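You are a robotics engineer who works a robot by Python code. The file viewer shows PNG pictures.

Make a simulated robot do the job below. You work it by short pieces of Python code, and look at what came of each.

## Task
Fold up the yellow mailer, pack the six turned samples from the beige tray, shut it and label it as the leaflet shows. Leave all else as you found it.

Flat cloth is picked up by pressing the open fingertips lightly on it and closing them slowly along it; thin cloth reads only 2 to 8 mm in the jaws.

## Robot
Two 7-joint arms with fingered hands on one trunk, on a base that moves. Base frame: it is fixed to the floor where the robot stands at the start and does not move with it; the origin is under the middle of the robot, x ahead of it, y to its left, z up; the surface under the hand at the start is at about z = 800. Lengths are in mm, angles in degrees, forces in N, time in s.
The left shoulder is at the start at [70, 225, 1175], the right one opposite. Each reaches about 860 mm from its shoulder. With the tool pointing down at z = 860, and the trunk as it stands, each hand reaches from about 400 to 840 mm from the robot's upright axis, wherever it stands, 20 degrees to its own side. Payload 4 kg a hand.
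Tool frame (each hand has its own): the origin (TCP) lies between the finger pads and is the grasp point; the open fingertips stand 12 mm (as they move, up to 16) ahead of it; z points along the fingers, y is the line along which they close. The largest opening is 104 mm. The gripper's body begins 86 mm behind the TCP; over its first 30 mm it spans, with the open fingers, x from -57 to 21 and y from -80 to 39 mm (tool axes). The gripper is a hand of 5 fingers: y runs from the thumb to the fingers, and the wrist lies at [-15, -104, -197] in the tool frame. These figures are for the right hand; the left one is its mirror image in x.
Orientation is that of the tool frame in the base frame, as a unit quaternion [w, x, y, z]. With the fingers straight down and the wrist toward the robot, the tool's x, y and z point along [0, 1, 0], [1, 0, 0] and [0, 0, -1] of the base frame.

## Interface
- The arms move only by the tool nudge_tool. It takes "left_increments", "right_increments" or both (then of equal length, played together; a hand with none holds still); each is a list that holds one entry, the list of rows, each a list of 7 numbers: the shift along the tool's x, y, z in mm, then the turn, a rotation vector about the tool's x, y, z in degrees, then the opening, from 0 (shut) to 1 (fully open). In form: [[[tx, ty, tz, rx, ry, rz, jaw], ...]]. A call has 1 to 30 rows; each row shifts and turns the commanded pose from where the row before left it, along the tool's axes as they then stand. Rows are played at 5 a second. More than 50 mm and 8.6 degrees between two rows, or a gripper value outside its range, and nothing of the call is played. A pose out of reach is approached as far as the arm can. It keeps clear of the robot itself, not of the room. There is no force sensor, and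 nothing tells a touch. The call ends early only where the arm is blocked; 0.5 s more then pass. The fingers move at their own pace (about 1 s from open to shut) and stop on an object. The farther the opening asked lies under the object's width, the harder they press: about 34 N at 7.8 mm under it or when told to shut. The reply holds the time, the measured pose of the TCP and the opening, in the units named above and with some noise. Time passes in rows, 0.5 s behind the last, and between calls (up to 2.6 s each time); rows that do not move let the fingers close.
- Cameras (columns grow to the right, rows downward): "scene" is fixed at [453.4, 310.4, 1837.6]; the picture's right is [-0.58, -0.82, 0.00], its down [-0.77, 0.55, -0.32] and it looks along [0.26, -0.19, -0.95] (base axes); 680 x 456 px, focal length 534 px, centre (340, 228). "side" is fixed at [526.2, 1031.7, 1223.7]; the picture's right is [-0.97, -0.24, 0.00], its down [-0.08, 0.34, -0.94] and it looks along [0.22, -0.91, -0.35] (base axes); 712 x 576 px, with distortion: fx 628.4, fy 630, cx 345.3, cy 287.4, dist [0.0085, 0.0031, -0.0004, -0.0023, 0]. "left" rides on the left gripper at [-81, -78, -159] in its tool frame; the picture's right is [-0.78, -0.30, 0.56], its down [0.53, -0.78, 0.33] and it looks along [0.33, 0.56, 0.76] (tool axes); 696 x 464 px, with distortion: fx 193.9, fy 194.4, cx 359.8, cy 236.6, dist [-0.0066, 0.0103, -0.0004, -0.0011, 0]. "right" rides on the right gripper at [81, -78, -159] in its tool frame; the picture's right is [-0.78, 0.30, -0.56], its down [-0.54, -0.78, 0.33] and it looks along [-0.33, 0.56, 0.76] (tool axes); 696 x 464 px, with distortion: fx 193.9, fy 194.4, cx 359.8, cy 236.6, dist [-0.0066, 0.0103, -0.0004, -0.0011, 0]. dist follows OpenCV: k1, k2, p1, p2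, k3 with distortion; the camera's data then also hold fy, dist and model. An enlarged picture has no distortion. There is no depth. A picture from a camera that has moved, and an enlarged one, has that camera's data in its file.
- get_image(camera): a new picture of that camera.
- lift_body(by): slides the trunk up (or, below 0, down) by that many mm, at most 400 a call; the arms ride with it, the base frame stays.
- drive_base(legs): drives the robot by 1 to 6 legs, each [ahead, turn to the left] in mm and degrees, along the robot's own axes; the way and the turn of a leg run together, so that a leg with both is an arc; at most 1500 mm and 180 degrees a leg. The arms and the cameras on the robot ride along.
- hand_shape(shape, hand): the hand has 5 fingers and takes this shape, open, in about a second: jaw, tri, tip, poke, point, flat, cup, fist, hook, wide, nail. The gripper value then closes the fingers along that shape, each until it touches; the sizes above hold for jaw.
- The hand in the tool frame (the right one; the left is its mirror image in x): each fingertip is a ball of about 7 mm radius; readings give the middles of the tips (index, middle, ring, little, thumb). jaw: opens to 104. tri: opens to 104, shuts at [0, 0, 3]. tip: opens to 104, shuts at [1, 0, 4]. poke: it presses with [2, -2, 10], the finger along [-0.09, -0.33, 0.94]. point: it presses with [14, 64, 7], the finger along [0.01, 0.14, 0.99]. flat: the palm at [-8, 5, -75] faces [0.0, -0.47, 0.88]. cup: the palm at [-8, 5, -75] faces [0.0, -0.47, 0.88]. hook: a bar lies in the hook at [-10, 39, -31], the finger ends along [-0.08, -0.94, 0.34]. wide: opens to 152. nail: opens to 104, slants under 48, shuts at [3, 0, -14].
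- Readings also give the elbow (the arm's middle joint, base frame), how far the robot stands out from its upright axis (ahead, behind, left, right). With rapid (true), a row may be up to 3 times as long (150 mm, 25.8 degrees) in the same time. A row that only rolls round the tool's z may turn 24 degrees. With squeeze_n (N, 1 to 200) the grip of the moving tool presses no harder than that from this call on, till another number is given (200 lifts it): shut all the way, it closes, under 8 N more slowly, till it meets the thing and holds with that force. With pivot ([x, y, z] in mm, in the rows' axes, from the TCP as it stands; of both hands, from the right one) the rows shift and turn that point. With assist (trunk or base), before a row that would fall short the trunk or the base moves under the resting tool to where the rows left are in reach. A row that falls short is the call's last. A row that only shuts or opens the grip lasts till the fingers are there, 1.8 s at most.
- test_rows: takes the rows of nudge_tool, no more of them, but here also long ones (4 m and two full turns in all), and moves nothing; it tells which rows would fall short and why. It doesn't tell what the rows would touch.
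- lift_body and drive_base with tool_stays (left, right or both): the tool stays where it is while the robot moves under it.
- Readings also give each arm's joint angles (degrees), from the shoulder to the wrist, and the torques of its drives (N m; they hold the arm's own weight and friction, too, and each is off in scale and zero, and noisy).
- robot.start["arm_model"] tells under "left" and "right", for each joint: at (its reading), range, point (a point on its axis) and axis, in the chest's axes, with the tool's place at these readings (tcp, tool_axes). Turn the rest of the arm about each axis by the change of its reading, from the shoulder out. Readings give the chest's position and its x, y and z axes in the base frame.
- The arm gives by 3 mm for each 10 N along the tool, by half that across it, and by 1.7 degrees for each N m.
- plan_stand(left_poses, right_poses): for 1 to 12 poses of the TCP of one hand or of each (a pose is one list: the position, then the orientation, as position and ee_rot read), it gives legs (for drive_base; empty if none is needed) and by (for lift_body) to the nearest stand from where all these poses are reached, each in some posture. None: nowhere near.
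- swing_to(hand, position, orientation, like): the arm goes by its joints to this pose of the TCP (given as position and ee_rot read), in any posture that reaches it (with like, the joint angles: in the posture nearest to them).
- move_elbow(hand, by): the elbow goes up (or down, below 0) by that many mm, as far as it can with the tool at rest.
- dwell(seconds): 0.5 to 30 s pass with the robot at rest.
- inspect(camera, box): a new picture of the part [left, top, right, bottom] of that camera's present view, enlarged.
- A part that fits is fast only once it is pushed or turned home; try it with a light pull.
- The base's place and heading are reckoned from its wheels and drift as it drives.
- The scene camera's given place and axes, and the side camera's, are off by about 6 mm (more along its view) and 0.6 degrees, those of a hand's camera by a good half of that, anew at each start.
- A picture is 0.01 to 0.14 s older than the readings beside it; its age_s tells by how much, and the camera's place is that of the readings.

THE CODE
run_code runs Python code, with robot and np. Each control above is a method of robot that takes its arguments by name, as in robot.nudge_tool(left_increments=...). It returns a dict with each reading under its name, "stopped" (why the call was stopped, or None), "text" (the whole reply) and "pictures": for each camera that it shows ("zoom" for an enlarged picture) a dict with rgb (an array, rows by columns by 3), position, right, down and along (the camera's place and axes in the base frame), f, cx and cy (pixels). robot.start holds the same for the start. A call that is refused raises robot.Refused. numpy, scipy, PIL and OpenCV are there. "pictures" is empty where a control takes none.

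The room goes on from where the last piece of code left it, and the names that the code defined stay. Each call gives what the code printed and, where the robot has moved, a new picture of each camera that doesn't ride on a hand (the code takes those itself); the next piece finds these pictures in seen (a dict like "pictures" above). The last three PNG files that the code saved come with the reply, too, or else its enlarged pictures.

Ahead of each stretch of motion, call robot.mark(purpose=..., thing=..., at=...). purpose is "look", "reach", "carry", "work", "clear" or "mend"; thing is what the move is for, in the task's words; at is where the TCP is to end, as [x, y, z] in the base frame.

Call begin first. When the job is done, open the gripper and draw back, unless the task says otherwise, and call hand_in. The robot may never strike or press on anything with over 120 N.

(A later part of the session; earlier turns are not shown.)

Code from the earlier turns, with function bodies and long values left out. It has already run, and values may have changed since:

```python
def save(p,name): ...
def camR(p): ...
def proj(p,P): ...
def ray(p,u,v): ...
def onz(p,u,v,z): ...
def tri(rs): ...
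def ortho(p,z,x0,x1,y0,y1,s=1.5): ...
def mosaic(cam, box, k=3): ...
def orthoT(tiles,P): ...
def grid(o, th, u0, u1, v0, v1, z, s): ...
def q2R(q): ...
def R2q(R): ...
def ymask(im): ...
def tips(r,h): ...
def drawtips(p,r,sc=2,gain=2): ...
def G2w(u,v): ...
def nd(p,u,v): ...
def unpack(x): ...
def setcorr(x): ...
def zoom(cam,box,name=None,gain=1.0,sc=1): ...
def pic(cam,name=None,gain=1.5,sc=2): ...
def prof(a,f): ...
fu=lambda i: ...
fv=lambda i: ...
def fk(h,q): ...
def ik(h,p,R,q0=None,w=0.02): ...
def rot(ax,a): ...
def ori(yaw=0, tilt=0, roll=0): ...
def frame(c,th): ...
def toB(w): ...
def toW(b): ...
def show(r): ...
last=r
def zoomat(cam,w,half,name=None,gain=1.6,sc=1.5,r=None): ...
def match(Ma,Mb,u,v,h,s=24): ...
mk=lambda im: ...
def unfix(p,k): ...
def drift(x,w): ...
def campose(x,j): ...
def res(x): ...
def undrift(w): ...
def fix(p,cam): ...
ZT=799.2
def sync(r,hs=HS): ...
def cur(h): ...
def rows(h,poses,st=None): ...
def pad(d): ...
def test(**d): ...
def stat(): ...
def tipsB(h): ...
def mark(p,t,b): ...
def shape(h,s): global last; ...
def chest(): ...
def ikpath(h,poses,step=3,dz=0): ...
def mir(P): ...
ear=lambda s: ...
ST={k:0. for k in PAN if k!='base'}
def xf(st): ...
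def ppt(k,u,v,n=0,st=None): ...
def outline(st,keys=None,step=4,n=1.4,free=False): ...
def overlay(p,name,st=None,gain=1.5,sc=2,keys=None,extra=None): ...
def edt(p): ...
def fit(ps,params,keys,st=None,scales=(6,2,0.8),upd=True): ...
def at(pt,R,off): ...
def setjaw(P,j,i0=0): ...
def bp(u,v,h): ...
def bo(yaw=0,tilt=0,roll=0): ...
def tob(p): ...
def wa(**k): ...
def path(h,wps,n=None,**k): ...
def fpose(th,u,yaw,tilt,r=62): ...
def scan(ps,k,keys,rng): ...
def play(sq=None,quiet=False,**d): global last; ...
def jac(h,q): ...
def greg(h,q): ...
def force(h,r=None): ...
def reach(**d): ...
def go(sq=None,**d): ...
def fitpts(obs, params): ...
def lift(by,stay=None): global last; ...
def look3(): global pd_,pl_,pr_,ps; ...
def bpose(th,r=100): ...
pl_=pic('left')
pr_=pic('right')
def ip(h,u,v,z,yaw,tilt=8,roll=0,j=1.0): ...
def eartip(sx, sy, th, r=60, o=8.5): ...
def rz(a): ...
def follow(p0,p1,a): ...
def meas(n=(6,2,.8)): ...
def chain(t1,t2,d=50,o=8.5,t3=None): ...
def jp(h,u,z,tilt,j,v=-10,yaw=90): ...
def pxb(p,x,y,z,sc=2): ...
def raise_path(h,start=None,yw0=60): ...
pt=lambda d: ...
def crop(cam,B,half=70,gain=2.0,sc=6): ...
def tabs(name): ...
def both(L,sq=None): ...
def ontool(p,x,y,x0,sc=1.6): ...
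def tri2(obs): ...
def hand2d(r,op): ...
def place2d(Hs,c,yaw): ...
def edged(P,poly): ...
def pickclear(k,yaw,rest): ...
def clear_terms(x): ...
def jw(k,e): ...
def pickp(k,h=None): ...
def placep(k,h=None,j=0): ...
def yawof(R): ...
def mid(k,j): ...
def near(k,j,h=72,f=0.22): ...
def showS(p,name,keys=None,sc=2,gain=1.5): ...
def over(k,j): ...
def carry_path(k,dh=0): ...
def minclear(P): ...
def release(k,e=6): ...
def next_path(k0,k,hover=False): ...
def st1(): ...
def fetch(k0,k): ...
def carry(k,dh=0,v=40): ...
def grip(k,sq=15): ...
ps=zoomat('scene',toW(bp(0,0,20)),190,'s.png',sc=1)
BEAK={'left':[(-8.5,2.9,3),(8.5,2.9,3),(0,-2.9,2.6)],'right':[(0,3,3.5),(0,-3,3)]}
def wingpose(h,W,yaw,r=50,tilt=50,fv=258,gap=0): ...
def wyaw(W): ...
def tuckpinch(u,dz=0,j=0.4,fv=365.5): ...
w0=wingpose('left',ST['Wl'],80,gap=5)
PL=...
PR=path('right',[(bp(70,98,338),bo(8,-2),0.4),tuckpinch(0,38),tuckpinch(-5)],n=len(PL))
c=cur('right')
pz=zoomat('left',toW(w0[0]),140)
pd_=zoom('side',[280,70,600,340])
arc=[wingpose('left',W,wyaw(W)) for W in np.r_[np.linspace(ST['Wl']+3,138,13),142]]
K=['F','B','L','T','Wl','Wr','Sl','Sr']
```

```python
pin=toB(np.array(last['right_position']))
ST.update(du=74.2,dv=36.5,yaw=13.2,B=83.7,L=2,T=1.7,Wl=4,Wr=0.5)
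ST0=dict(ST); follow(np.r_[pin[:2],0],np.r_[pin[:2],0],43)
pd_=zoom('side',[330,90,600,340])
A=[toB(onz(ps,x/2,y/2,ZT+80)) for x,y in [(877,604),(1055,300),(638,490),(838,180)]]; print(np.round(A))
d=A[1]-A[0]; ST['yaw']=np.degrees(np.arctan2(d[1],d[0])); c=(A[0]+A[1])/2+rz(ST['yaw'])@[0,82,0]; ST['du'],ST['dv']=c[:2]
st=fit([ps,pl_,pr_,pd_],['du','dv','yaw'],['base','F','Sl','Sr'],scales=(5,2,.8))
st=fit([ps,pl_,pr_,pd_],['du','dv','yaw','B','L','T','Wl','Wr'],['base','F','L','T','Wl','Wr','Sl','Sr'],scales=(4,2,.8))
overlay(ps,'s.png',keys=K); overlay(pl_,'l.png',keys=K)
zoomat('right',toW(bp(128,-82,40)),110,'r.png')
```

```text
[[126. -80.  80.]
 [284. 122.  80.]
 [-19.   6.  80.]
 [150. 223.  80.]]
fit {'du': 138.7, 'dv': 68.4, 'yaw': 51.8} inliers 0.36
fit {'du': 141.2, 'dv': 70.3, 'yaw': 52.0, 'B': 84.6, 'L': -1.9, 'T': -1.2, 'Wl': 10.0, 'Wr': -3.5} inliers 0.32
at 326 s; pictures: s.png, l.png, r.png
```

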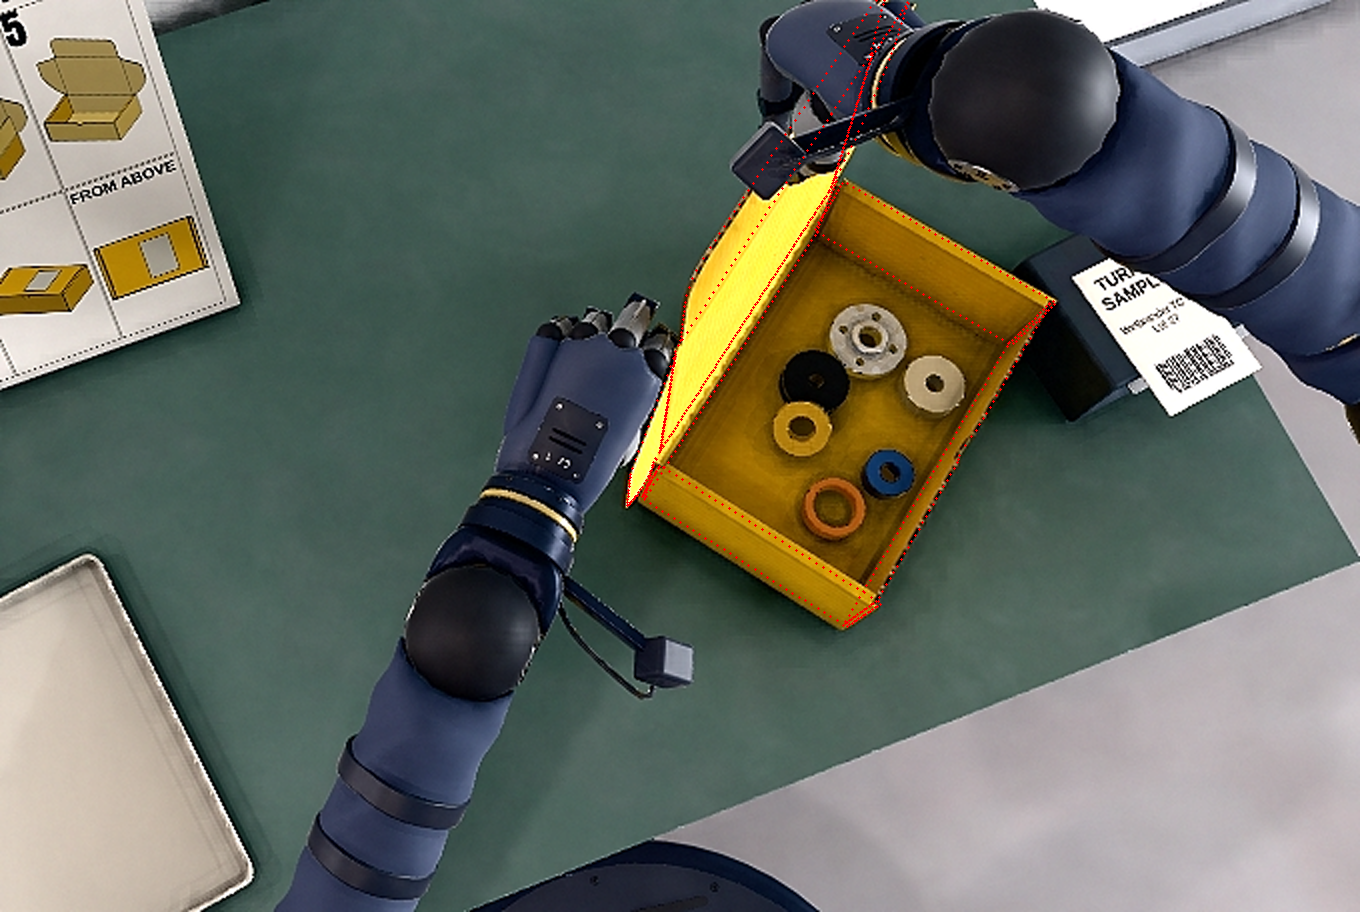

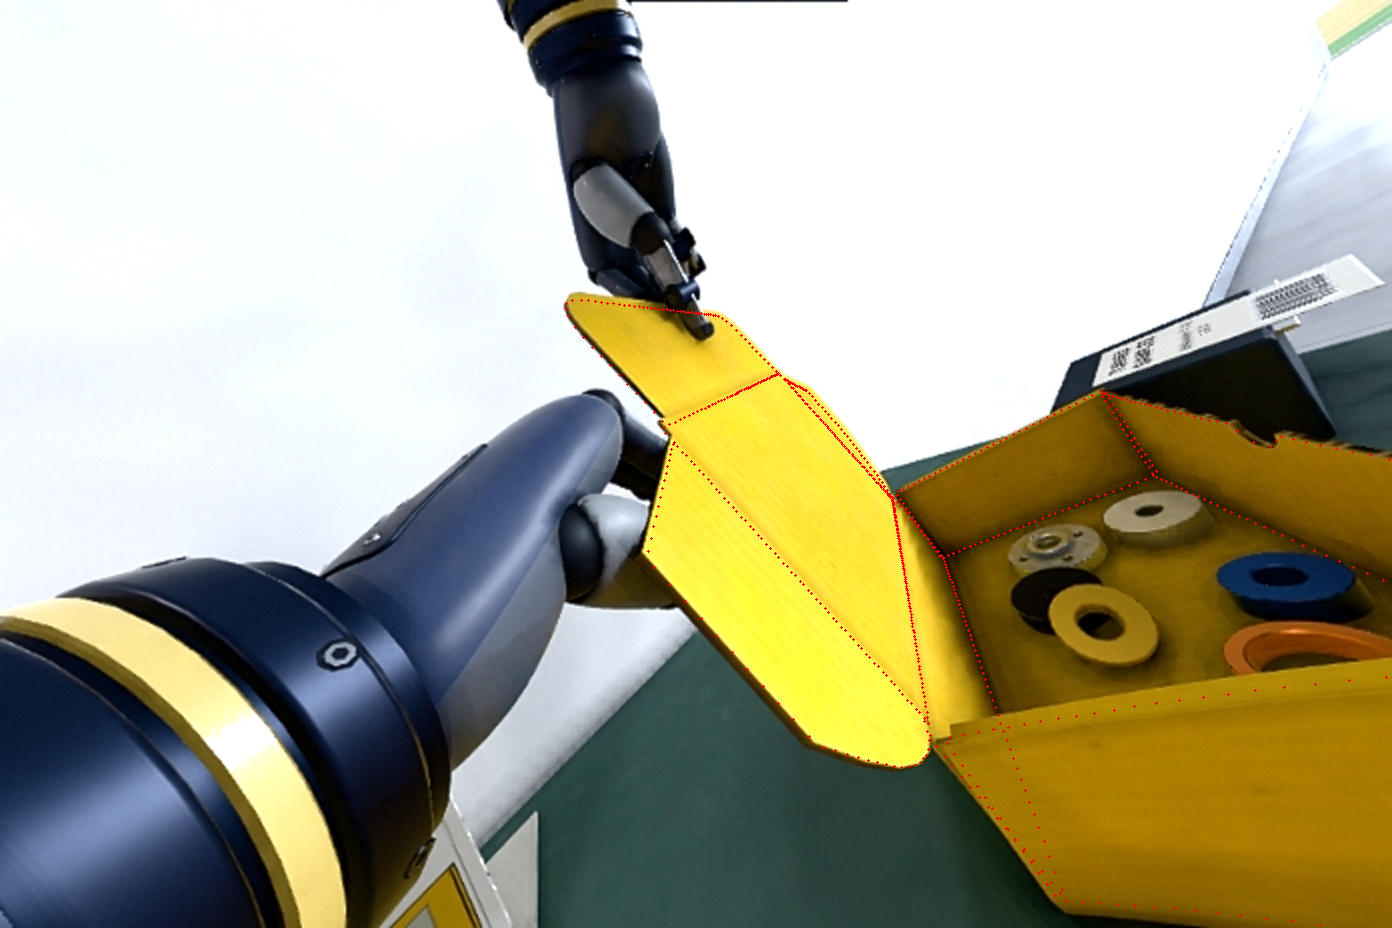

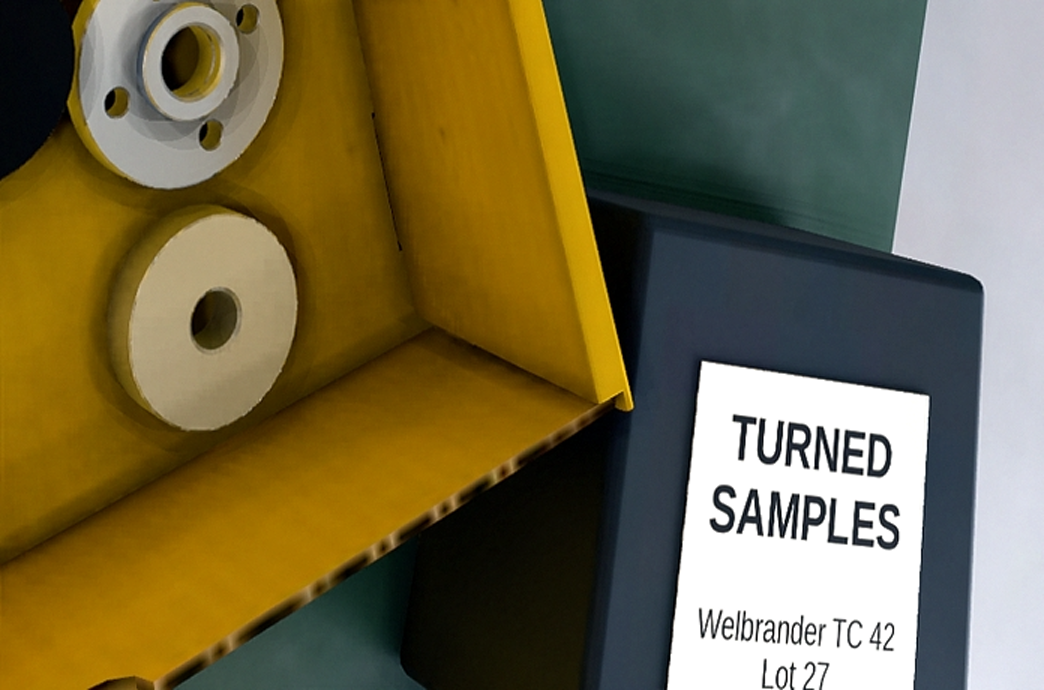

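```python
print('pinch in box frame',np.round(tob(pin),1),'tuck there',np.round(tob(ppt('T',0,365)),1), 'L',np.round(tob(cur('left')[0]),1), yawof(cur('left')[1])-ST['yaw'])
def jawpinch(h,u,dz=0,j=0.45,fv=350,off=10,st=None):
    st=st or ST; s=1 if h=='right' else -1
    R=ori(st['yaw'],st['B']+st['L']+st['T']-90)@rot([0,0,1],-s*off)
    return (at(ppt('T',u,fv,0,st),R,[0,-1.5,3.5])+[0,0,dz],R,j)
jpR=jawpinch('right',-90); print(np.round(tob(jpR[0])),yawof(jpR[1]))
c=cur('right'); top=jawpinch('right',-90,66)
PR=[(c[0],c[1],0.5)]*2+path('right',[(c[0]+[0,0,42],c[1]@rot([0,0,1],-6),0.6),(top[0],top[1],1.0)],start=(c[0],c[1],0.5),v=30,w=8)
PL=path('left',[(bp(-150,128,179),bo(-81,50),0),(bp(-207,132,178),bo(-80,50),0)],n=len(PR))
print(np.round([tob(p[0]) for p in PR]).astype(int).tolist()); print(np.round([tob(p[0]) for p in PL]).astype(int).tolist())
def swung(P,piv,a): 
    piv=np.r_[piv,0]; return (piv+rz(a)@(P[0]-piv),rz(a)@P[1],P[2])
SW=[swung(jpR,(30,150),a) for a in np.linspace(0,-49,10)]; SL=[swung(PL[-1],(30,150),a) for a in np.linspace(0,-49,10)]
ikpath('right',PR+[jpR]+SW,4); ikpath('left',PL+SL,4); test(right=PR+[jpR]+SW,left=PL+[PL[-1]]+SL)
```

```text
pinch in box frame [ -6.1 118.  285.8] tuck there [ -0.  116.5 282.2] L [-100.4  130.4  180.6] -82.22100020296591
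[-90. 116. 271.] 62.074755308544724
[[-6, 117, 287], [-6, 117, 287], [-6, 117, 306], [-6, 117, 330], [-9, 117, 332], [-19, 117, 334], [-34, 117, 335], [-53, 117, 336], [-77, 116, 337], [-90, 116, 337]]
[[-106, 130, 180], [-118, 129, 180], [-130, 128, 180], [-142, 128, 179], [-154, 128, 179], [-166, 128, 179], [-177, 129, 178], [-189, 130, 178], [-201, 131, 178], [-207, 132, 178]]
0 [ 74  26 -55  99  49 -99  51] 0.0 elb [339. -44. 343.]
4 [ 78  25 -51  96  58 -98  36] 0.0 elb [337. -39. 365.]
8 [ 78  21 -50  94  73 -98  13] 0.0 elb [314. -34. 367.]
12 [ 71  21 -53  97  66 -93  16] 0.0 elb [313. -43. 326.]
16 [ 73  16 -56  94  56 -96  37] 0.0 elb [283. -36. 336.]
20 [  76   11  -60   86   48 -100   55] 0.0 elb [251. -31. 351.]
0 [  8  16 -29 119  21 -30   0] 0.0 elb [-286. -366.  105.]
4 [  1  22 -27 126  20 -29   2] 0.0 elb [-310. -409.  109.]
8 [ -6  28 -22 132  22 -25   3] 0.0 elb [-340. -452.  124.]
12 [  2  39 -20 123  70 -21 -30] 0.0 elb [-399. -420.  159.]
16 [ 25  38 -24  92 121 -50 -74] 0.0 elb [-406. -319.  185.]
19 [ 47  28 -32  55 128 -78 -87] 0.0 elb [-369. -210.  229.]
test 21 every row is in reach
left fingertips at the last pose, as now bent (base frame): [[764.0, 72.0, 977.0], [780.0, 69.0, 976.0], [814.0, 117.0, 1015.0], [827.0, 117.0, 1018.0], [773.0, 74.0, 974.0]]
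right fingertips at the last pose, as now bent (base frame): [[707.0, -17.0, 1066.0], [708.0, -30.0, 1127.0], [701.0, -45.0, 1135.0], [697.0, -57.0, 1140.0], [694.0, -18.0, 1068.0]]
at 326 s; pictures: scene, side
```

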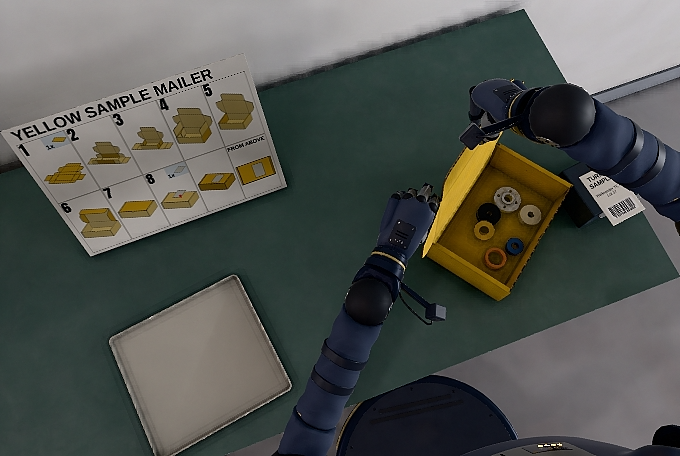

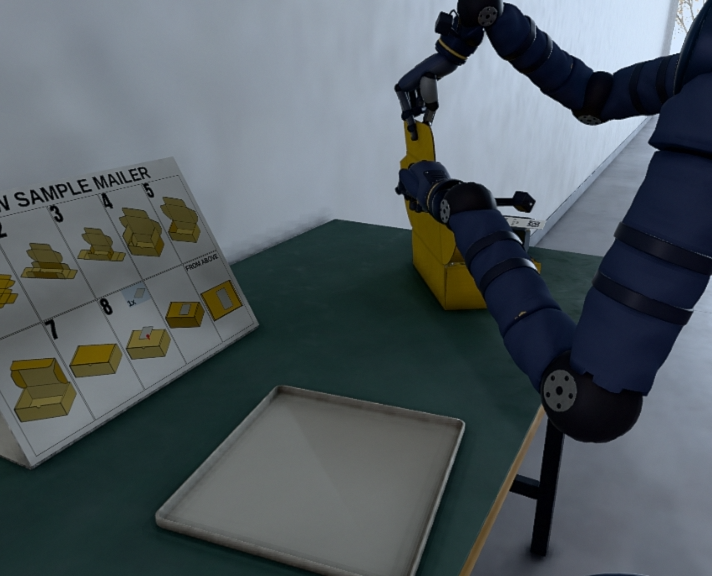

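```python
mark('mend','lid of the mailer',jpR[0])
go(right=PR,left=PL); shape('right','jaw')
look3(); pd_=zoom('side',[330,90,600,340])
st=fit([ps,pl_,pr_,pd_],['du','dv','yaw','B','L','T','Wl','Wr'],['base','F','L','T','Wl','Wr','Sl','Sr'],scales=(5,2,.8))
overlay(ps,'s.png',keys=K); overlay(pl_,'l.png',keys=K); overlay(pd_,'d.png',keys=K,sc=1.4); print(np.round(tob(ppt('T',-90,350)),1))
```

```text
t 328.5 chest z 1217.9
left [-89.5 -11.8 176.5] err [ 0.9 -0.4 -1.5] rot [-0.  -0.1 -0.3] w 0.0 q [ -8  28 -21 132  24 -25   0] elb [-342. -459.  128.]
   tips [[-8.3, 4.4, 4.4], [9.0, 0.5, 2.9], [25.3, -4.8, -66.1], [37.0, -4.1, -70.9], [-0.1, -1.0, 1.7]]
right [ -5.5  69.5 335. ] err [ 0.5 -1.3 -1.7] rot [-0.1 -0.1  0.4] w 89.8 q [ 78  20 -50  94  75 -98  11] elb [309. -35. 365.]
   tips [[-0.3, 56.9, 3.0], [-9.1, -4.4, -46.9], [-24.2, -7.8, -55.1], [-36.3, -8.5, -62.3], [-0.2, -57.6, 1.6]]
fit {'du': 139.2, 'dv': 68.3, 'yaw': 51.9, 'B': 85.2, 'L': -1.0, 'T': -1.8, 'Wl': 4.6, 'Wr': -4.6} inliers 0.4
[-90.  108.9 268. ]
at 331 s; pictures: scene, side, s.png, l.png, d.png
```

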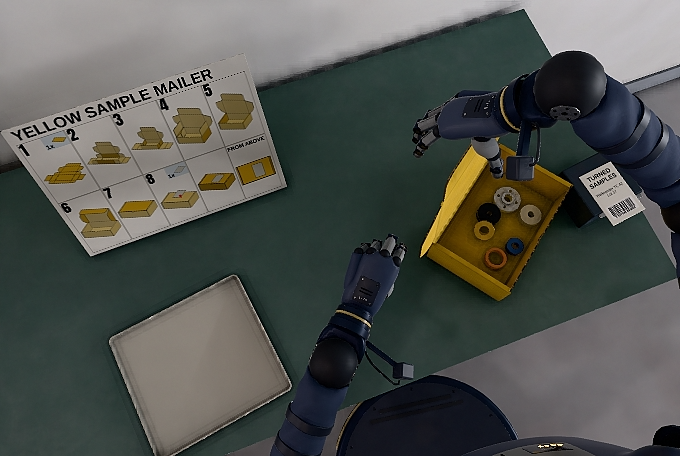

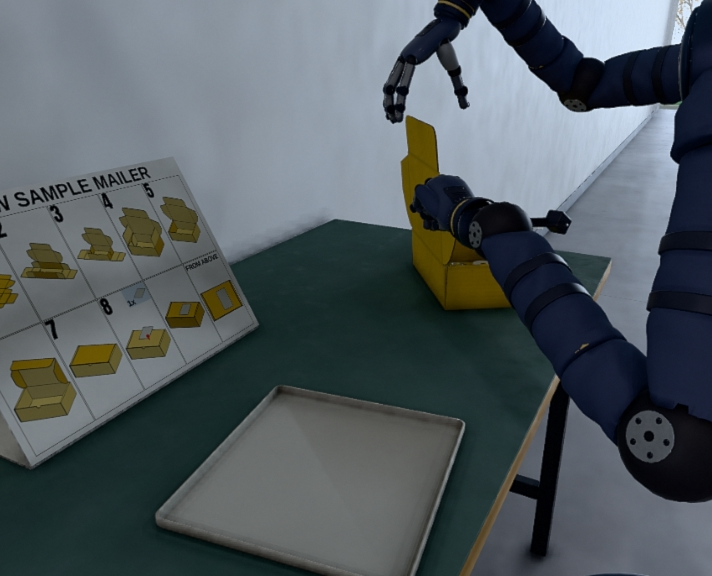

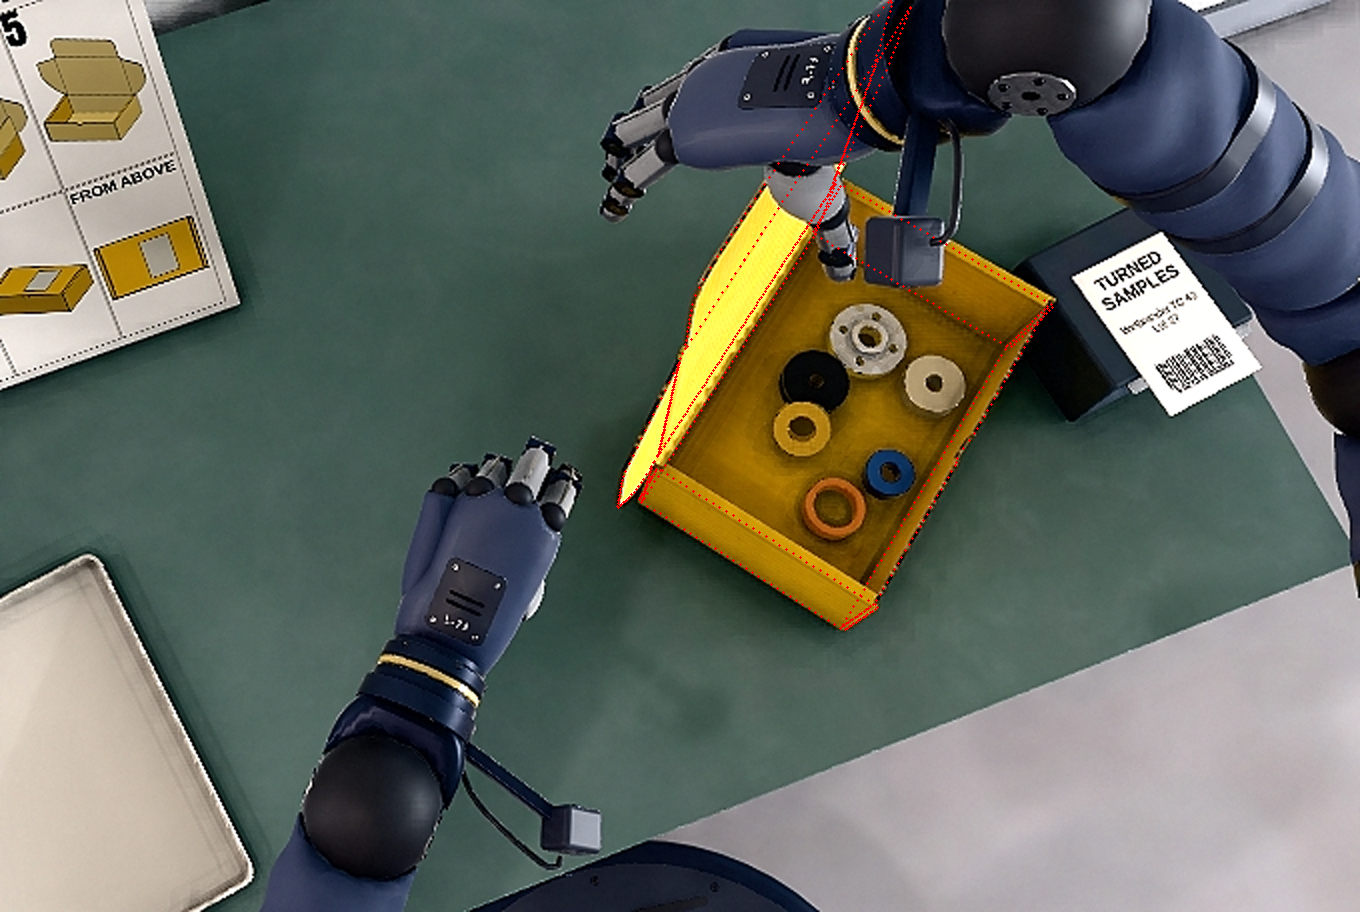

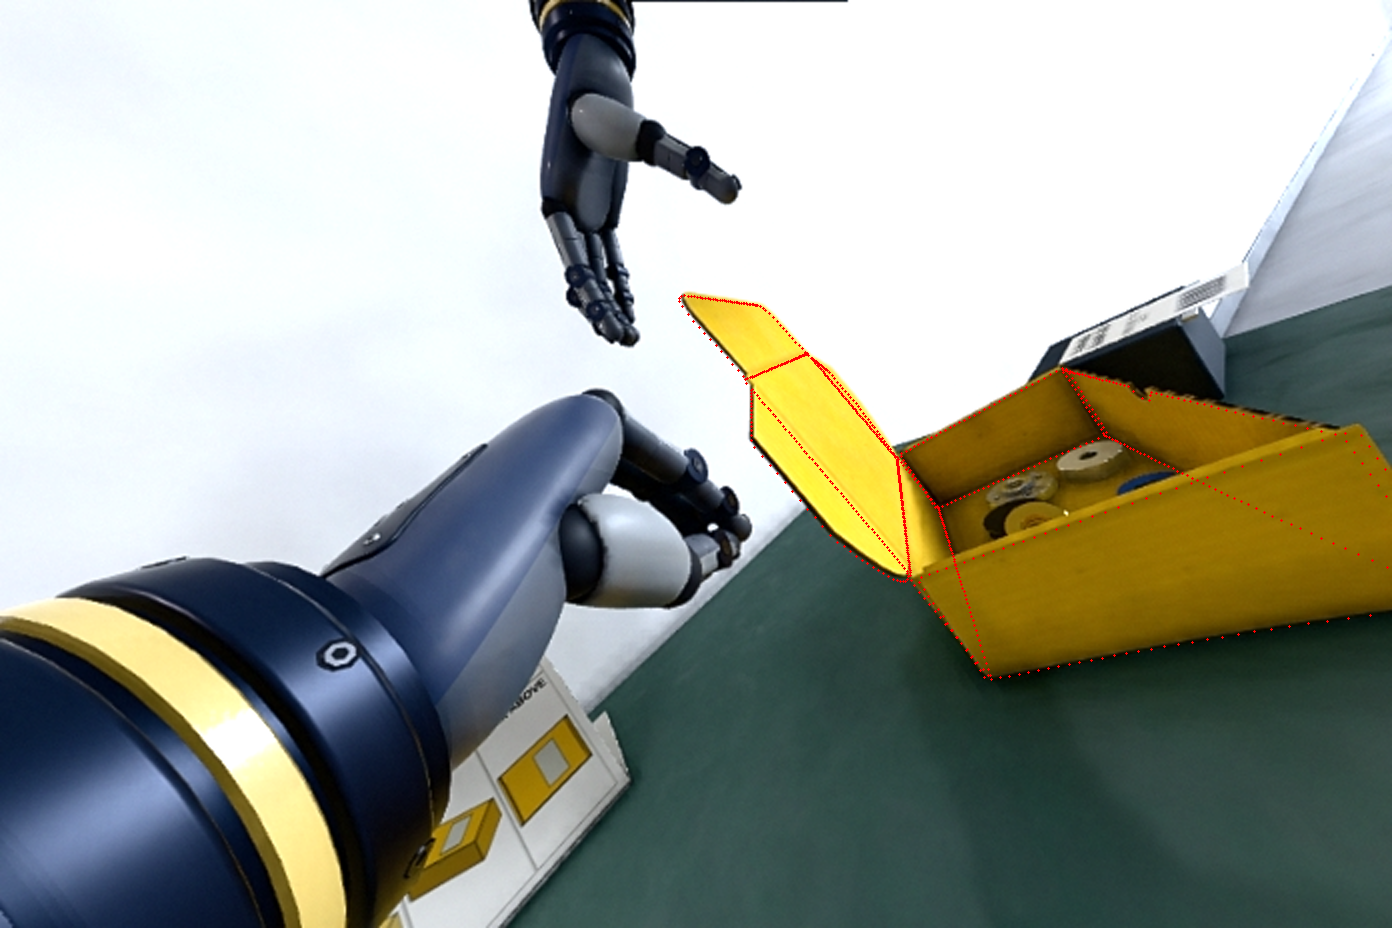

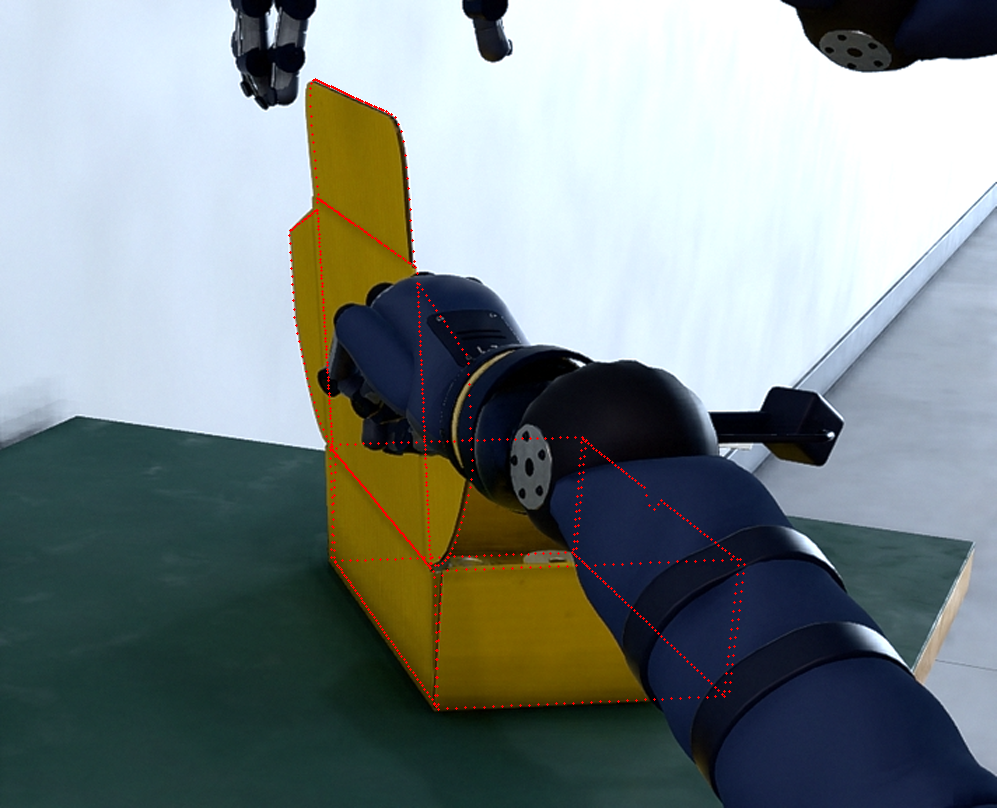

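```python
jpR=jawpinch('right',-90,j=0.4)
PR=path('right',[jawpinch('right',-90,35,0.6),jpR],v=22); PR=setjaw(PR,0.45)
go(right=PR+[(jpR[0],jpR[1],0.0)]*3,sq=200)
look3(); pd_=zoom('side',[330,90,600,340])
st=fit([ps,pl_,pr_,pd_],['du','dv','yaw','B','L','T','Wl','Wr'],['base','F','L','T','Wl','Wr','Sl','Sr'],scales=(5,2,.8))
overlay(ps,'s.png',keys=K); overlay(pl_,'l.png',keys=K); pz=zoomat('right',toW(jpR[0]),120); save(drawtips(pz,last,1.3,1.5),'r.png')
```

```text
t 337.0 chest z 1217.9
left [-89.4 -11.5 176.4] err [ 0.9 -0.2 -1.6] rot [ 0.  -0.1 -0.3] w 0.0 q [ -8  28 -21 132  24 -25   0] elb [-341. -460.  125.]
   tips [[-8.3, 4.4, 4.4], [9.0, 0.5, 2.9], [24.6, -5.3, -65.2], [37.0, -4.1, -70.9], [-0.1, -1.0, 1.7]]
right [ -2.6  65.1 272.8] err [ 1.1 -0.5  1.5] rot [-0.   0.4  0.3] w 0.0 q [ 70  24 -52 100  70 -92  10] elb [329. -47. 325.]
   tips [[5.8, 3.0, 4.3], [-12.3, 0.4, 2.1], [-26.9, -0.2, 0.1], [-42.3, 0.7, -12.4], [2.6, -8.7, 1.1]]
fit {'du': 139.1, 'dv': 67.8, 'yaw': 51.8, 'B': 85.7, 'L': -0.9, 'T': -1.9, 'Wl': 4.5, 'Wr': -5.7} inliers 0.39
at 337 s; pictures: scene, side, s.png, l.png, r.png
```

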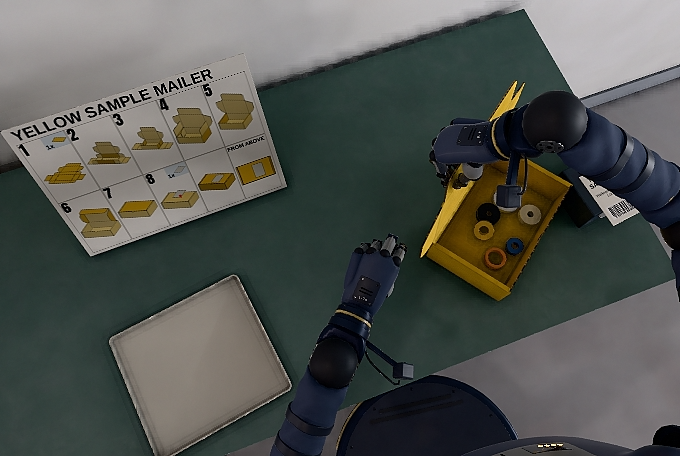

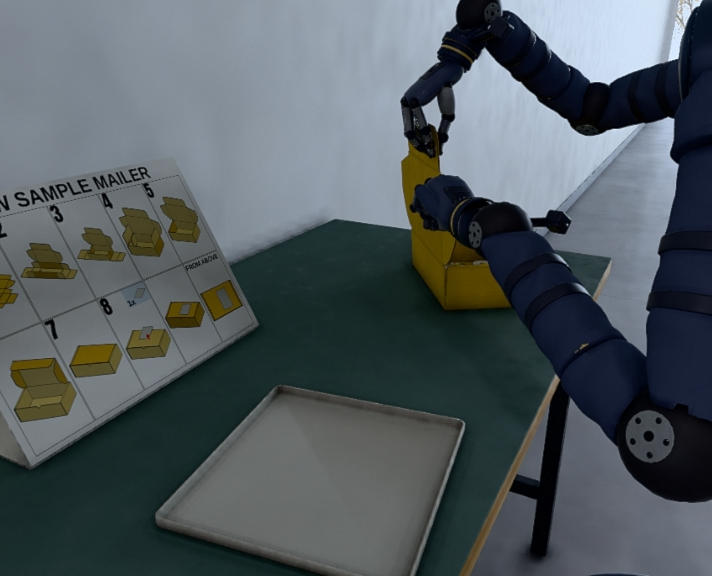

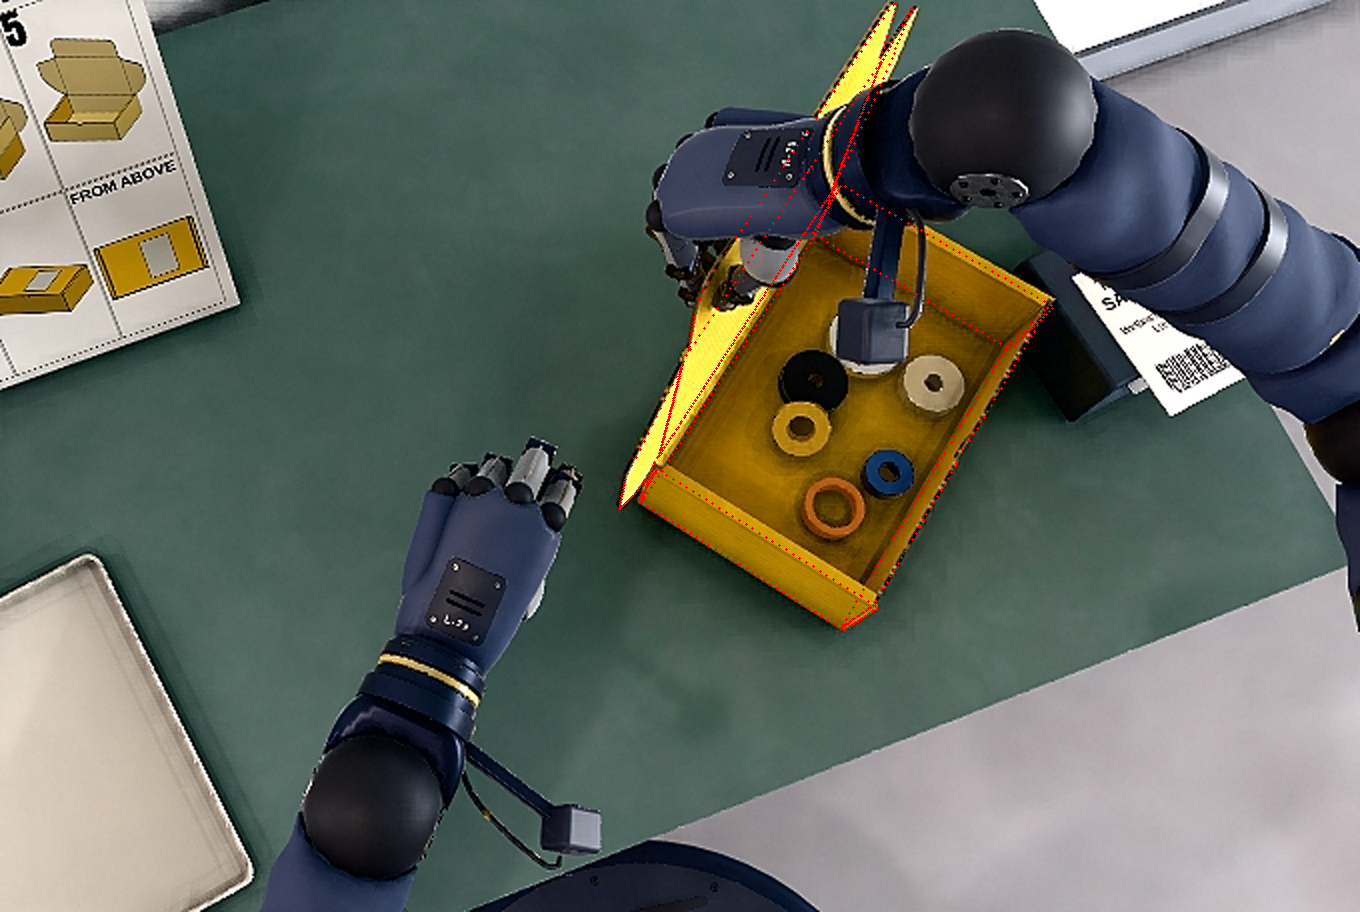

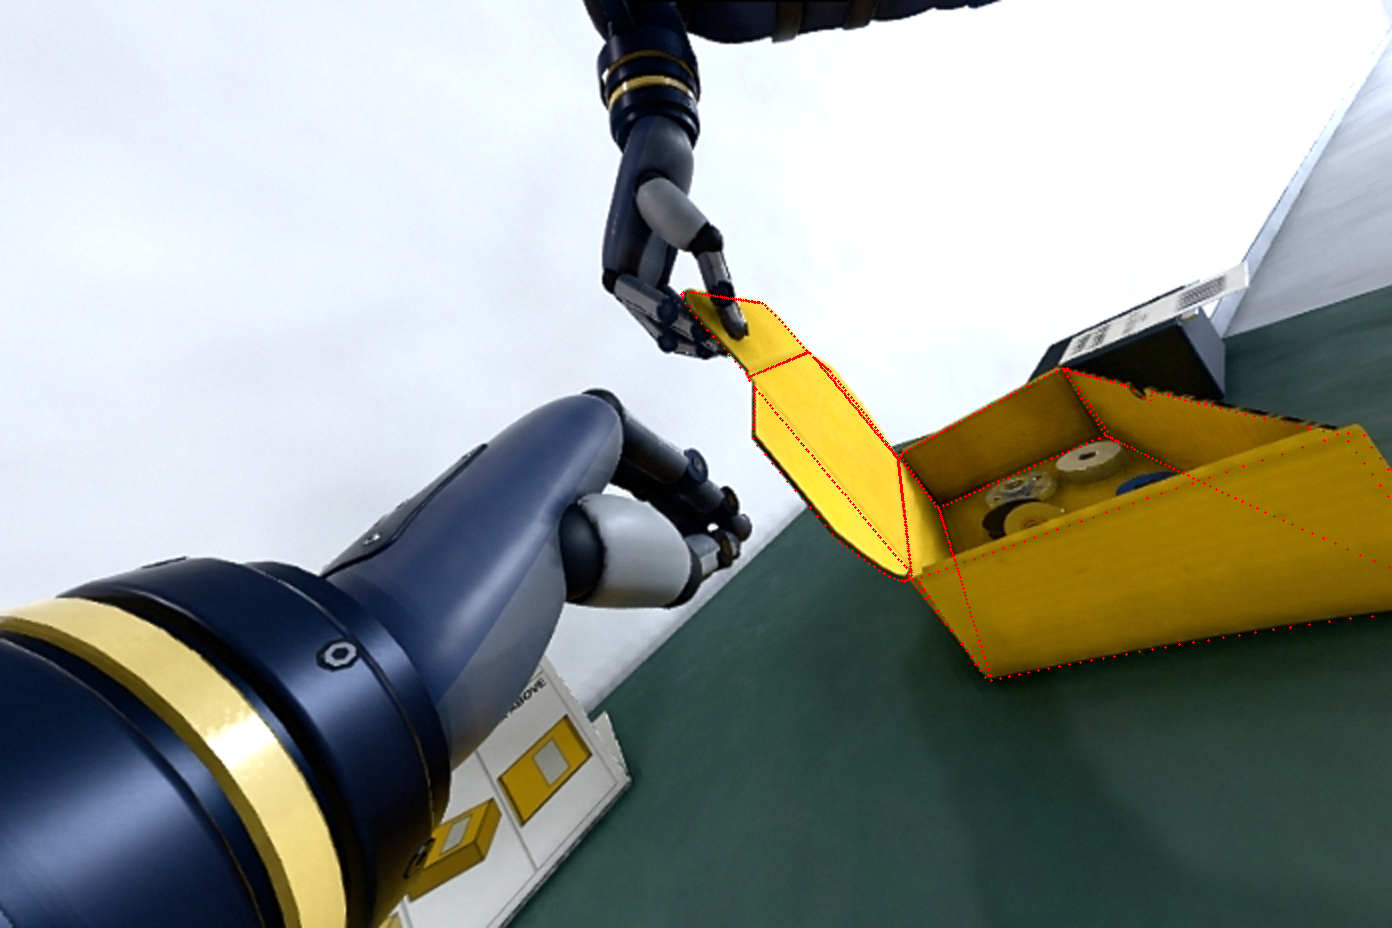

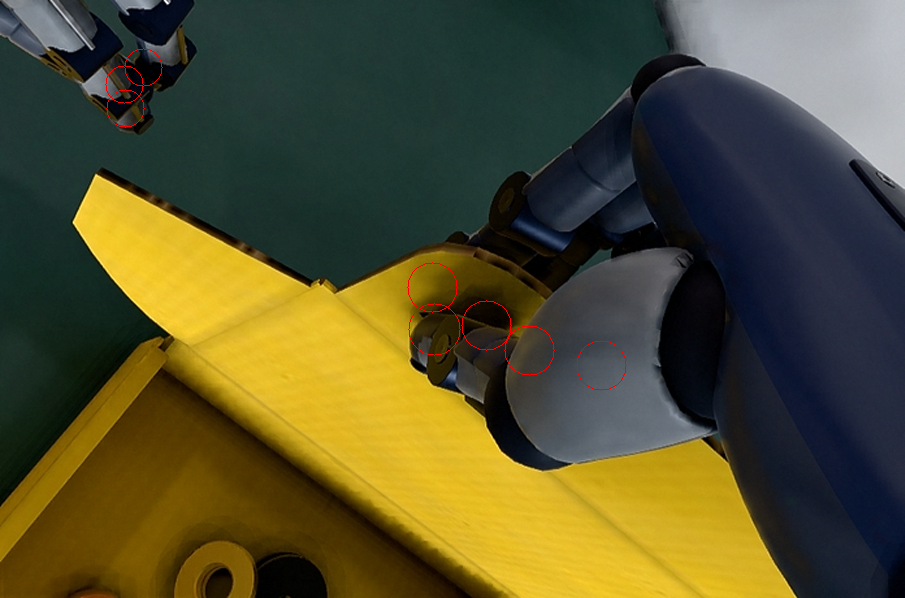

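```python
piv=(30,150); c=cur('right'); cl=cur('left')
As=[0,-2,-7,-13,-19,-25,-31,-37,-43,-47,-49]; ex=[-5,-8,-9,-9,-9,-9,-9,-9,-9,-9,-9]
SW=[]
for a,e in zip(As,ex):
    p,R,_=swung(c,piv,a); SW.append((p,rz(e)@R,0.0))
SL=[swung(cl,piv,a) for a in [-2,-7,-13,-19,-25,-31,-37,-43,-47,-49,-49]]
SL=[(p+rz(ST['yaw']+a)@np.array([0,-8*i/10,0]),R,j) for i,((p,R,j),a) in enumerate(zip(SL,As))]
mark('mend','mailer',SW[-1][0]); go(right=SW,left=SL)
follow(np.r_[piv,0],np.r_[piv,0],-49)
look3(); pd_=zoom('side',[280,70,600,350])
st=fit([ps,pl_,pr_,pd_],['du','dv','yaw'],['base','F','Sl','Sr'],scales=(8,3,.8))
st=fit([ps,pl_,pr_,pd_],['du','dv','yaw','B','L','T','Wl','Wr'],['base','F','L','T','Wl','Wr','Sl','Sr'],scales=(4,2,.8))
overlay(ps,'s.png',keys=K); overlay(pl_,'l.png',keys=K)
```

```text
t 339.9 chest z 1217.4
left [-168.7  126.2  176.5] err [ 1.6 -0.8 -1.5] rot [-0.2  0.2 -0. ] w 0.0 q [  81   38 -113   58   18   67   61] elb [-419. -179.  368.]
   tips [[-8.3, 4.4, 4.4], [9.0, 0.5, 2.9], [24.6, -5.3, -65.2], [37.0, -4.1, -70.9], [0.6, 0.0, 0.8]]
right [-56.1 120.8 270.2] err [-0.3  0.7 -1.1] rot [0.1 0.1 0.3] w 0.0 q [  80   11  -65   87   49 -101   67] elb [250. -29. 371.]
   tips [[6.2, 2.5, 4.3], [-13.0, 1.7, 3.4], [-27.1, 1.3, 0.9], [-42.9, -0.1, -12.0], [0.8, -9.4, 1.4]]
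fit {'du': 32.1, 'dv': 8.4, 'yaw': 1.5} inliers 0.56
fit {'du': 34.7, 'dv': 8.7, 'yaw': 1.1, 'B': 85.6, 'L': -1.8, 'T': -0.3, 'Wl': 4.1, 'Wr': -2.7} inliers 0.47
at 340 s; pictures: scene, side, s.png, l.png
```

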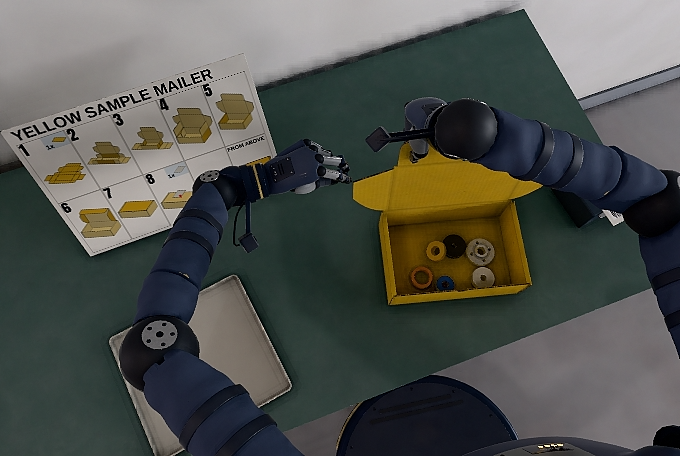

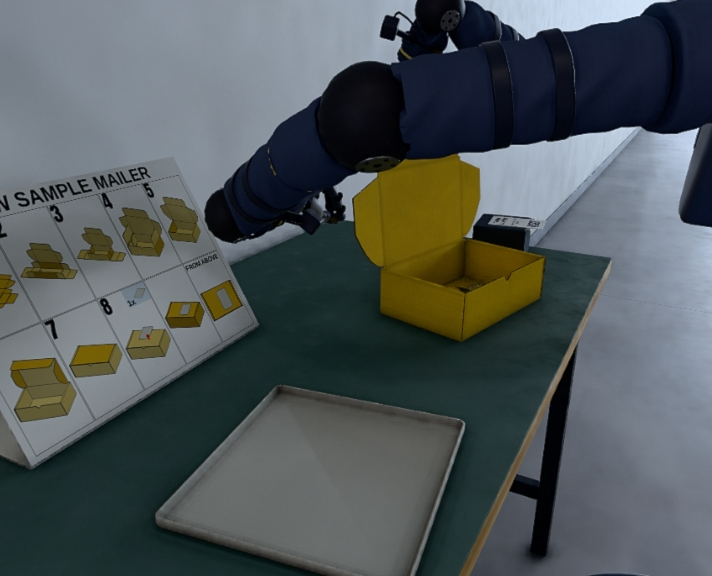

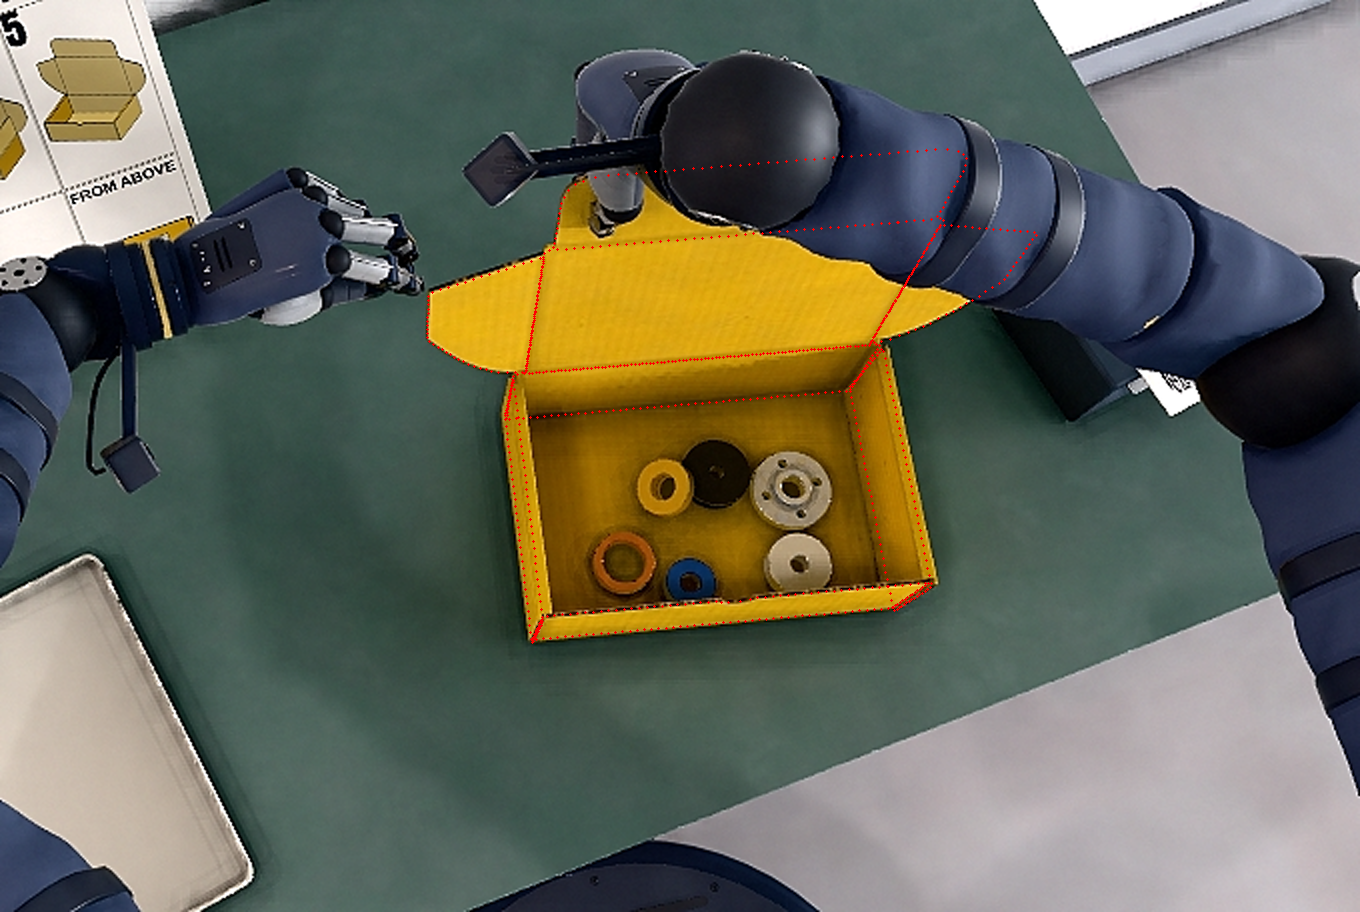

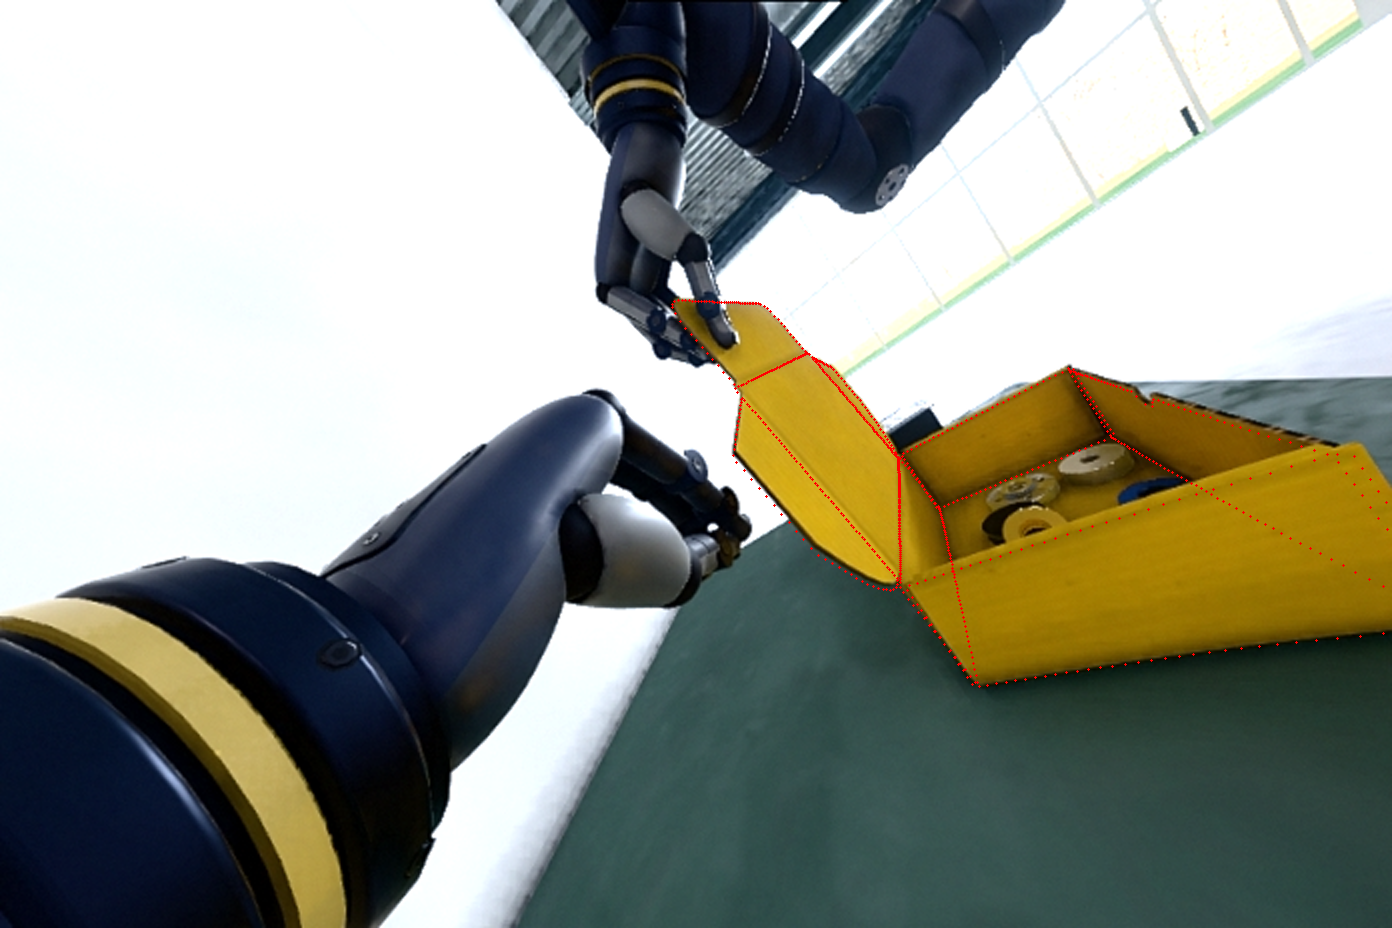

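```python
def wyaw(W): return np.interp(W,[0,60,146],[78,72,42])
w0=wingpose('left',ST['Wl'],78,gap=4,r=52)
PL=path('left',[w0],v=22)+[wingpose('left',W,wyaw(W),r=52) for W in np.linspace(ST['Wl']+6,75,7)]
mark('work','left lid wing',wingpose('left',142,43)[0]); go(left=PL)
look3(); S1=dict(ST); ST['Wl']=70
st=fit([ps,pl_,pr_],['du','dv','yaw'],['base','F','Sl','Sr'],scales=(6,3,.8))
scan([ps,pl_,pr_],'Wl',['Wl'],np.arange(10,100,1.))
st=fit([ps,pl_,pr_],['B','L','T','Wl'],['L','T','Wl','Wr'],scales=(4,2,.8))
overlay(ps,'s.png',keys=K); overlay(pr_,'r.png',keys=K)
```

```text
t 342.3 chest z 1216.4
left [-111.8   55.4  182.2] err [ 2.7 -1.8 -0.5] rot [-0.3  0.1  0. ] w 0.0 q [  78   54 -108   96   26   35   46] elb [-475. -249.  367.]
   tips [[-8.3, 4.4, 4.4], [9.0, 0.5, 2.9], [24.6, -5.3, -65.2], [37.0, -4.1, -70.9], [0.6, 0.0, 0.8]]
right [-56.1 120.7 270. ] err [-0.2  0.6 -1.3] rot [0.2 0.  0.5] w 0.0 q [  81   11  -66   87   50 -100   68] elb [250. -28. 374.]
   tips [[6.2, 2.5, 4.3], [-13.0, 1.7, 3.4], [-28.2, 1.8, 0.5], [-43.4, 1.2, -12.7], [0.6, -10.0, 2.6]]
fit {'du': 33.7, 'dv': 6.8, 'yaw': 2.0} inliers 0.56
scan Wl 79.0 1.9 median 0.49
fit {'B': 86.8, 'L': -2.6, 'T': -4.8, 'Wl': 78.2} inliers 0.47
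at 342 s; pictures: scene, side, s.png, r.png
```

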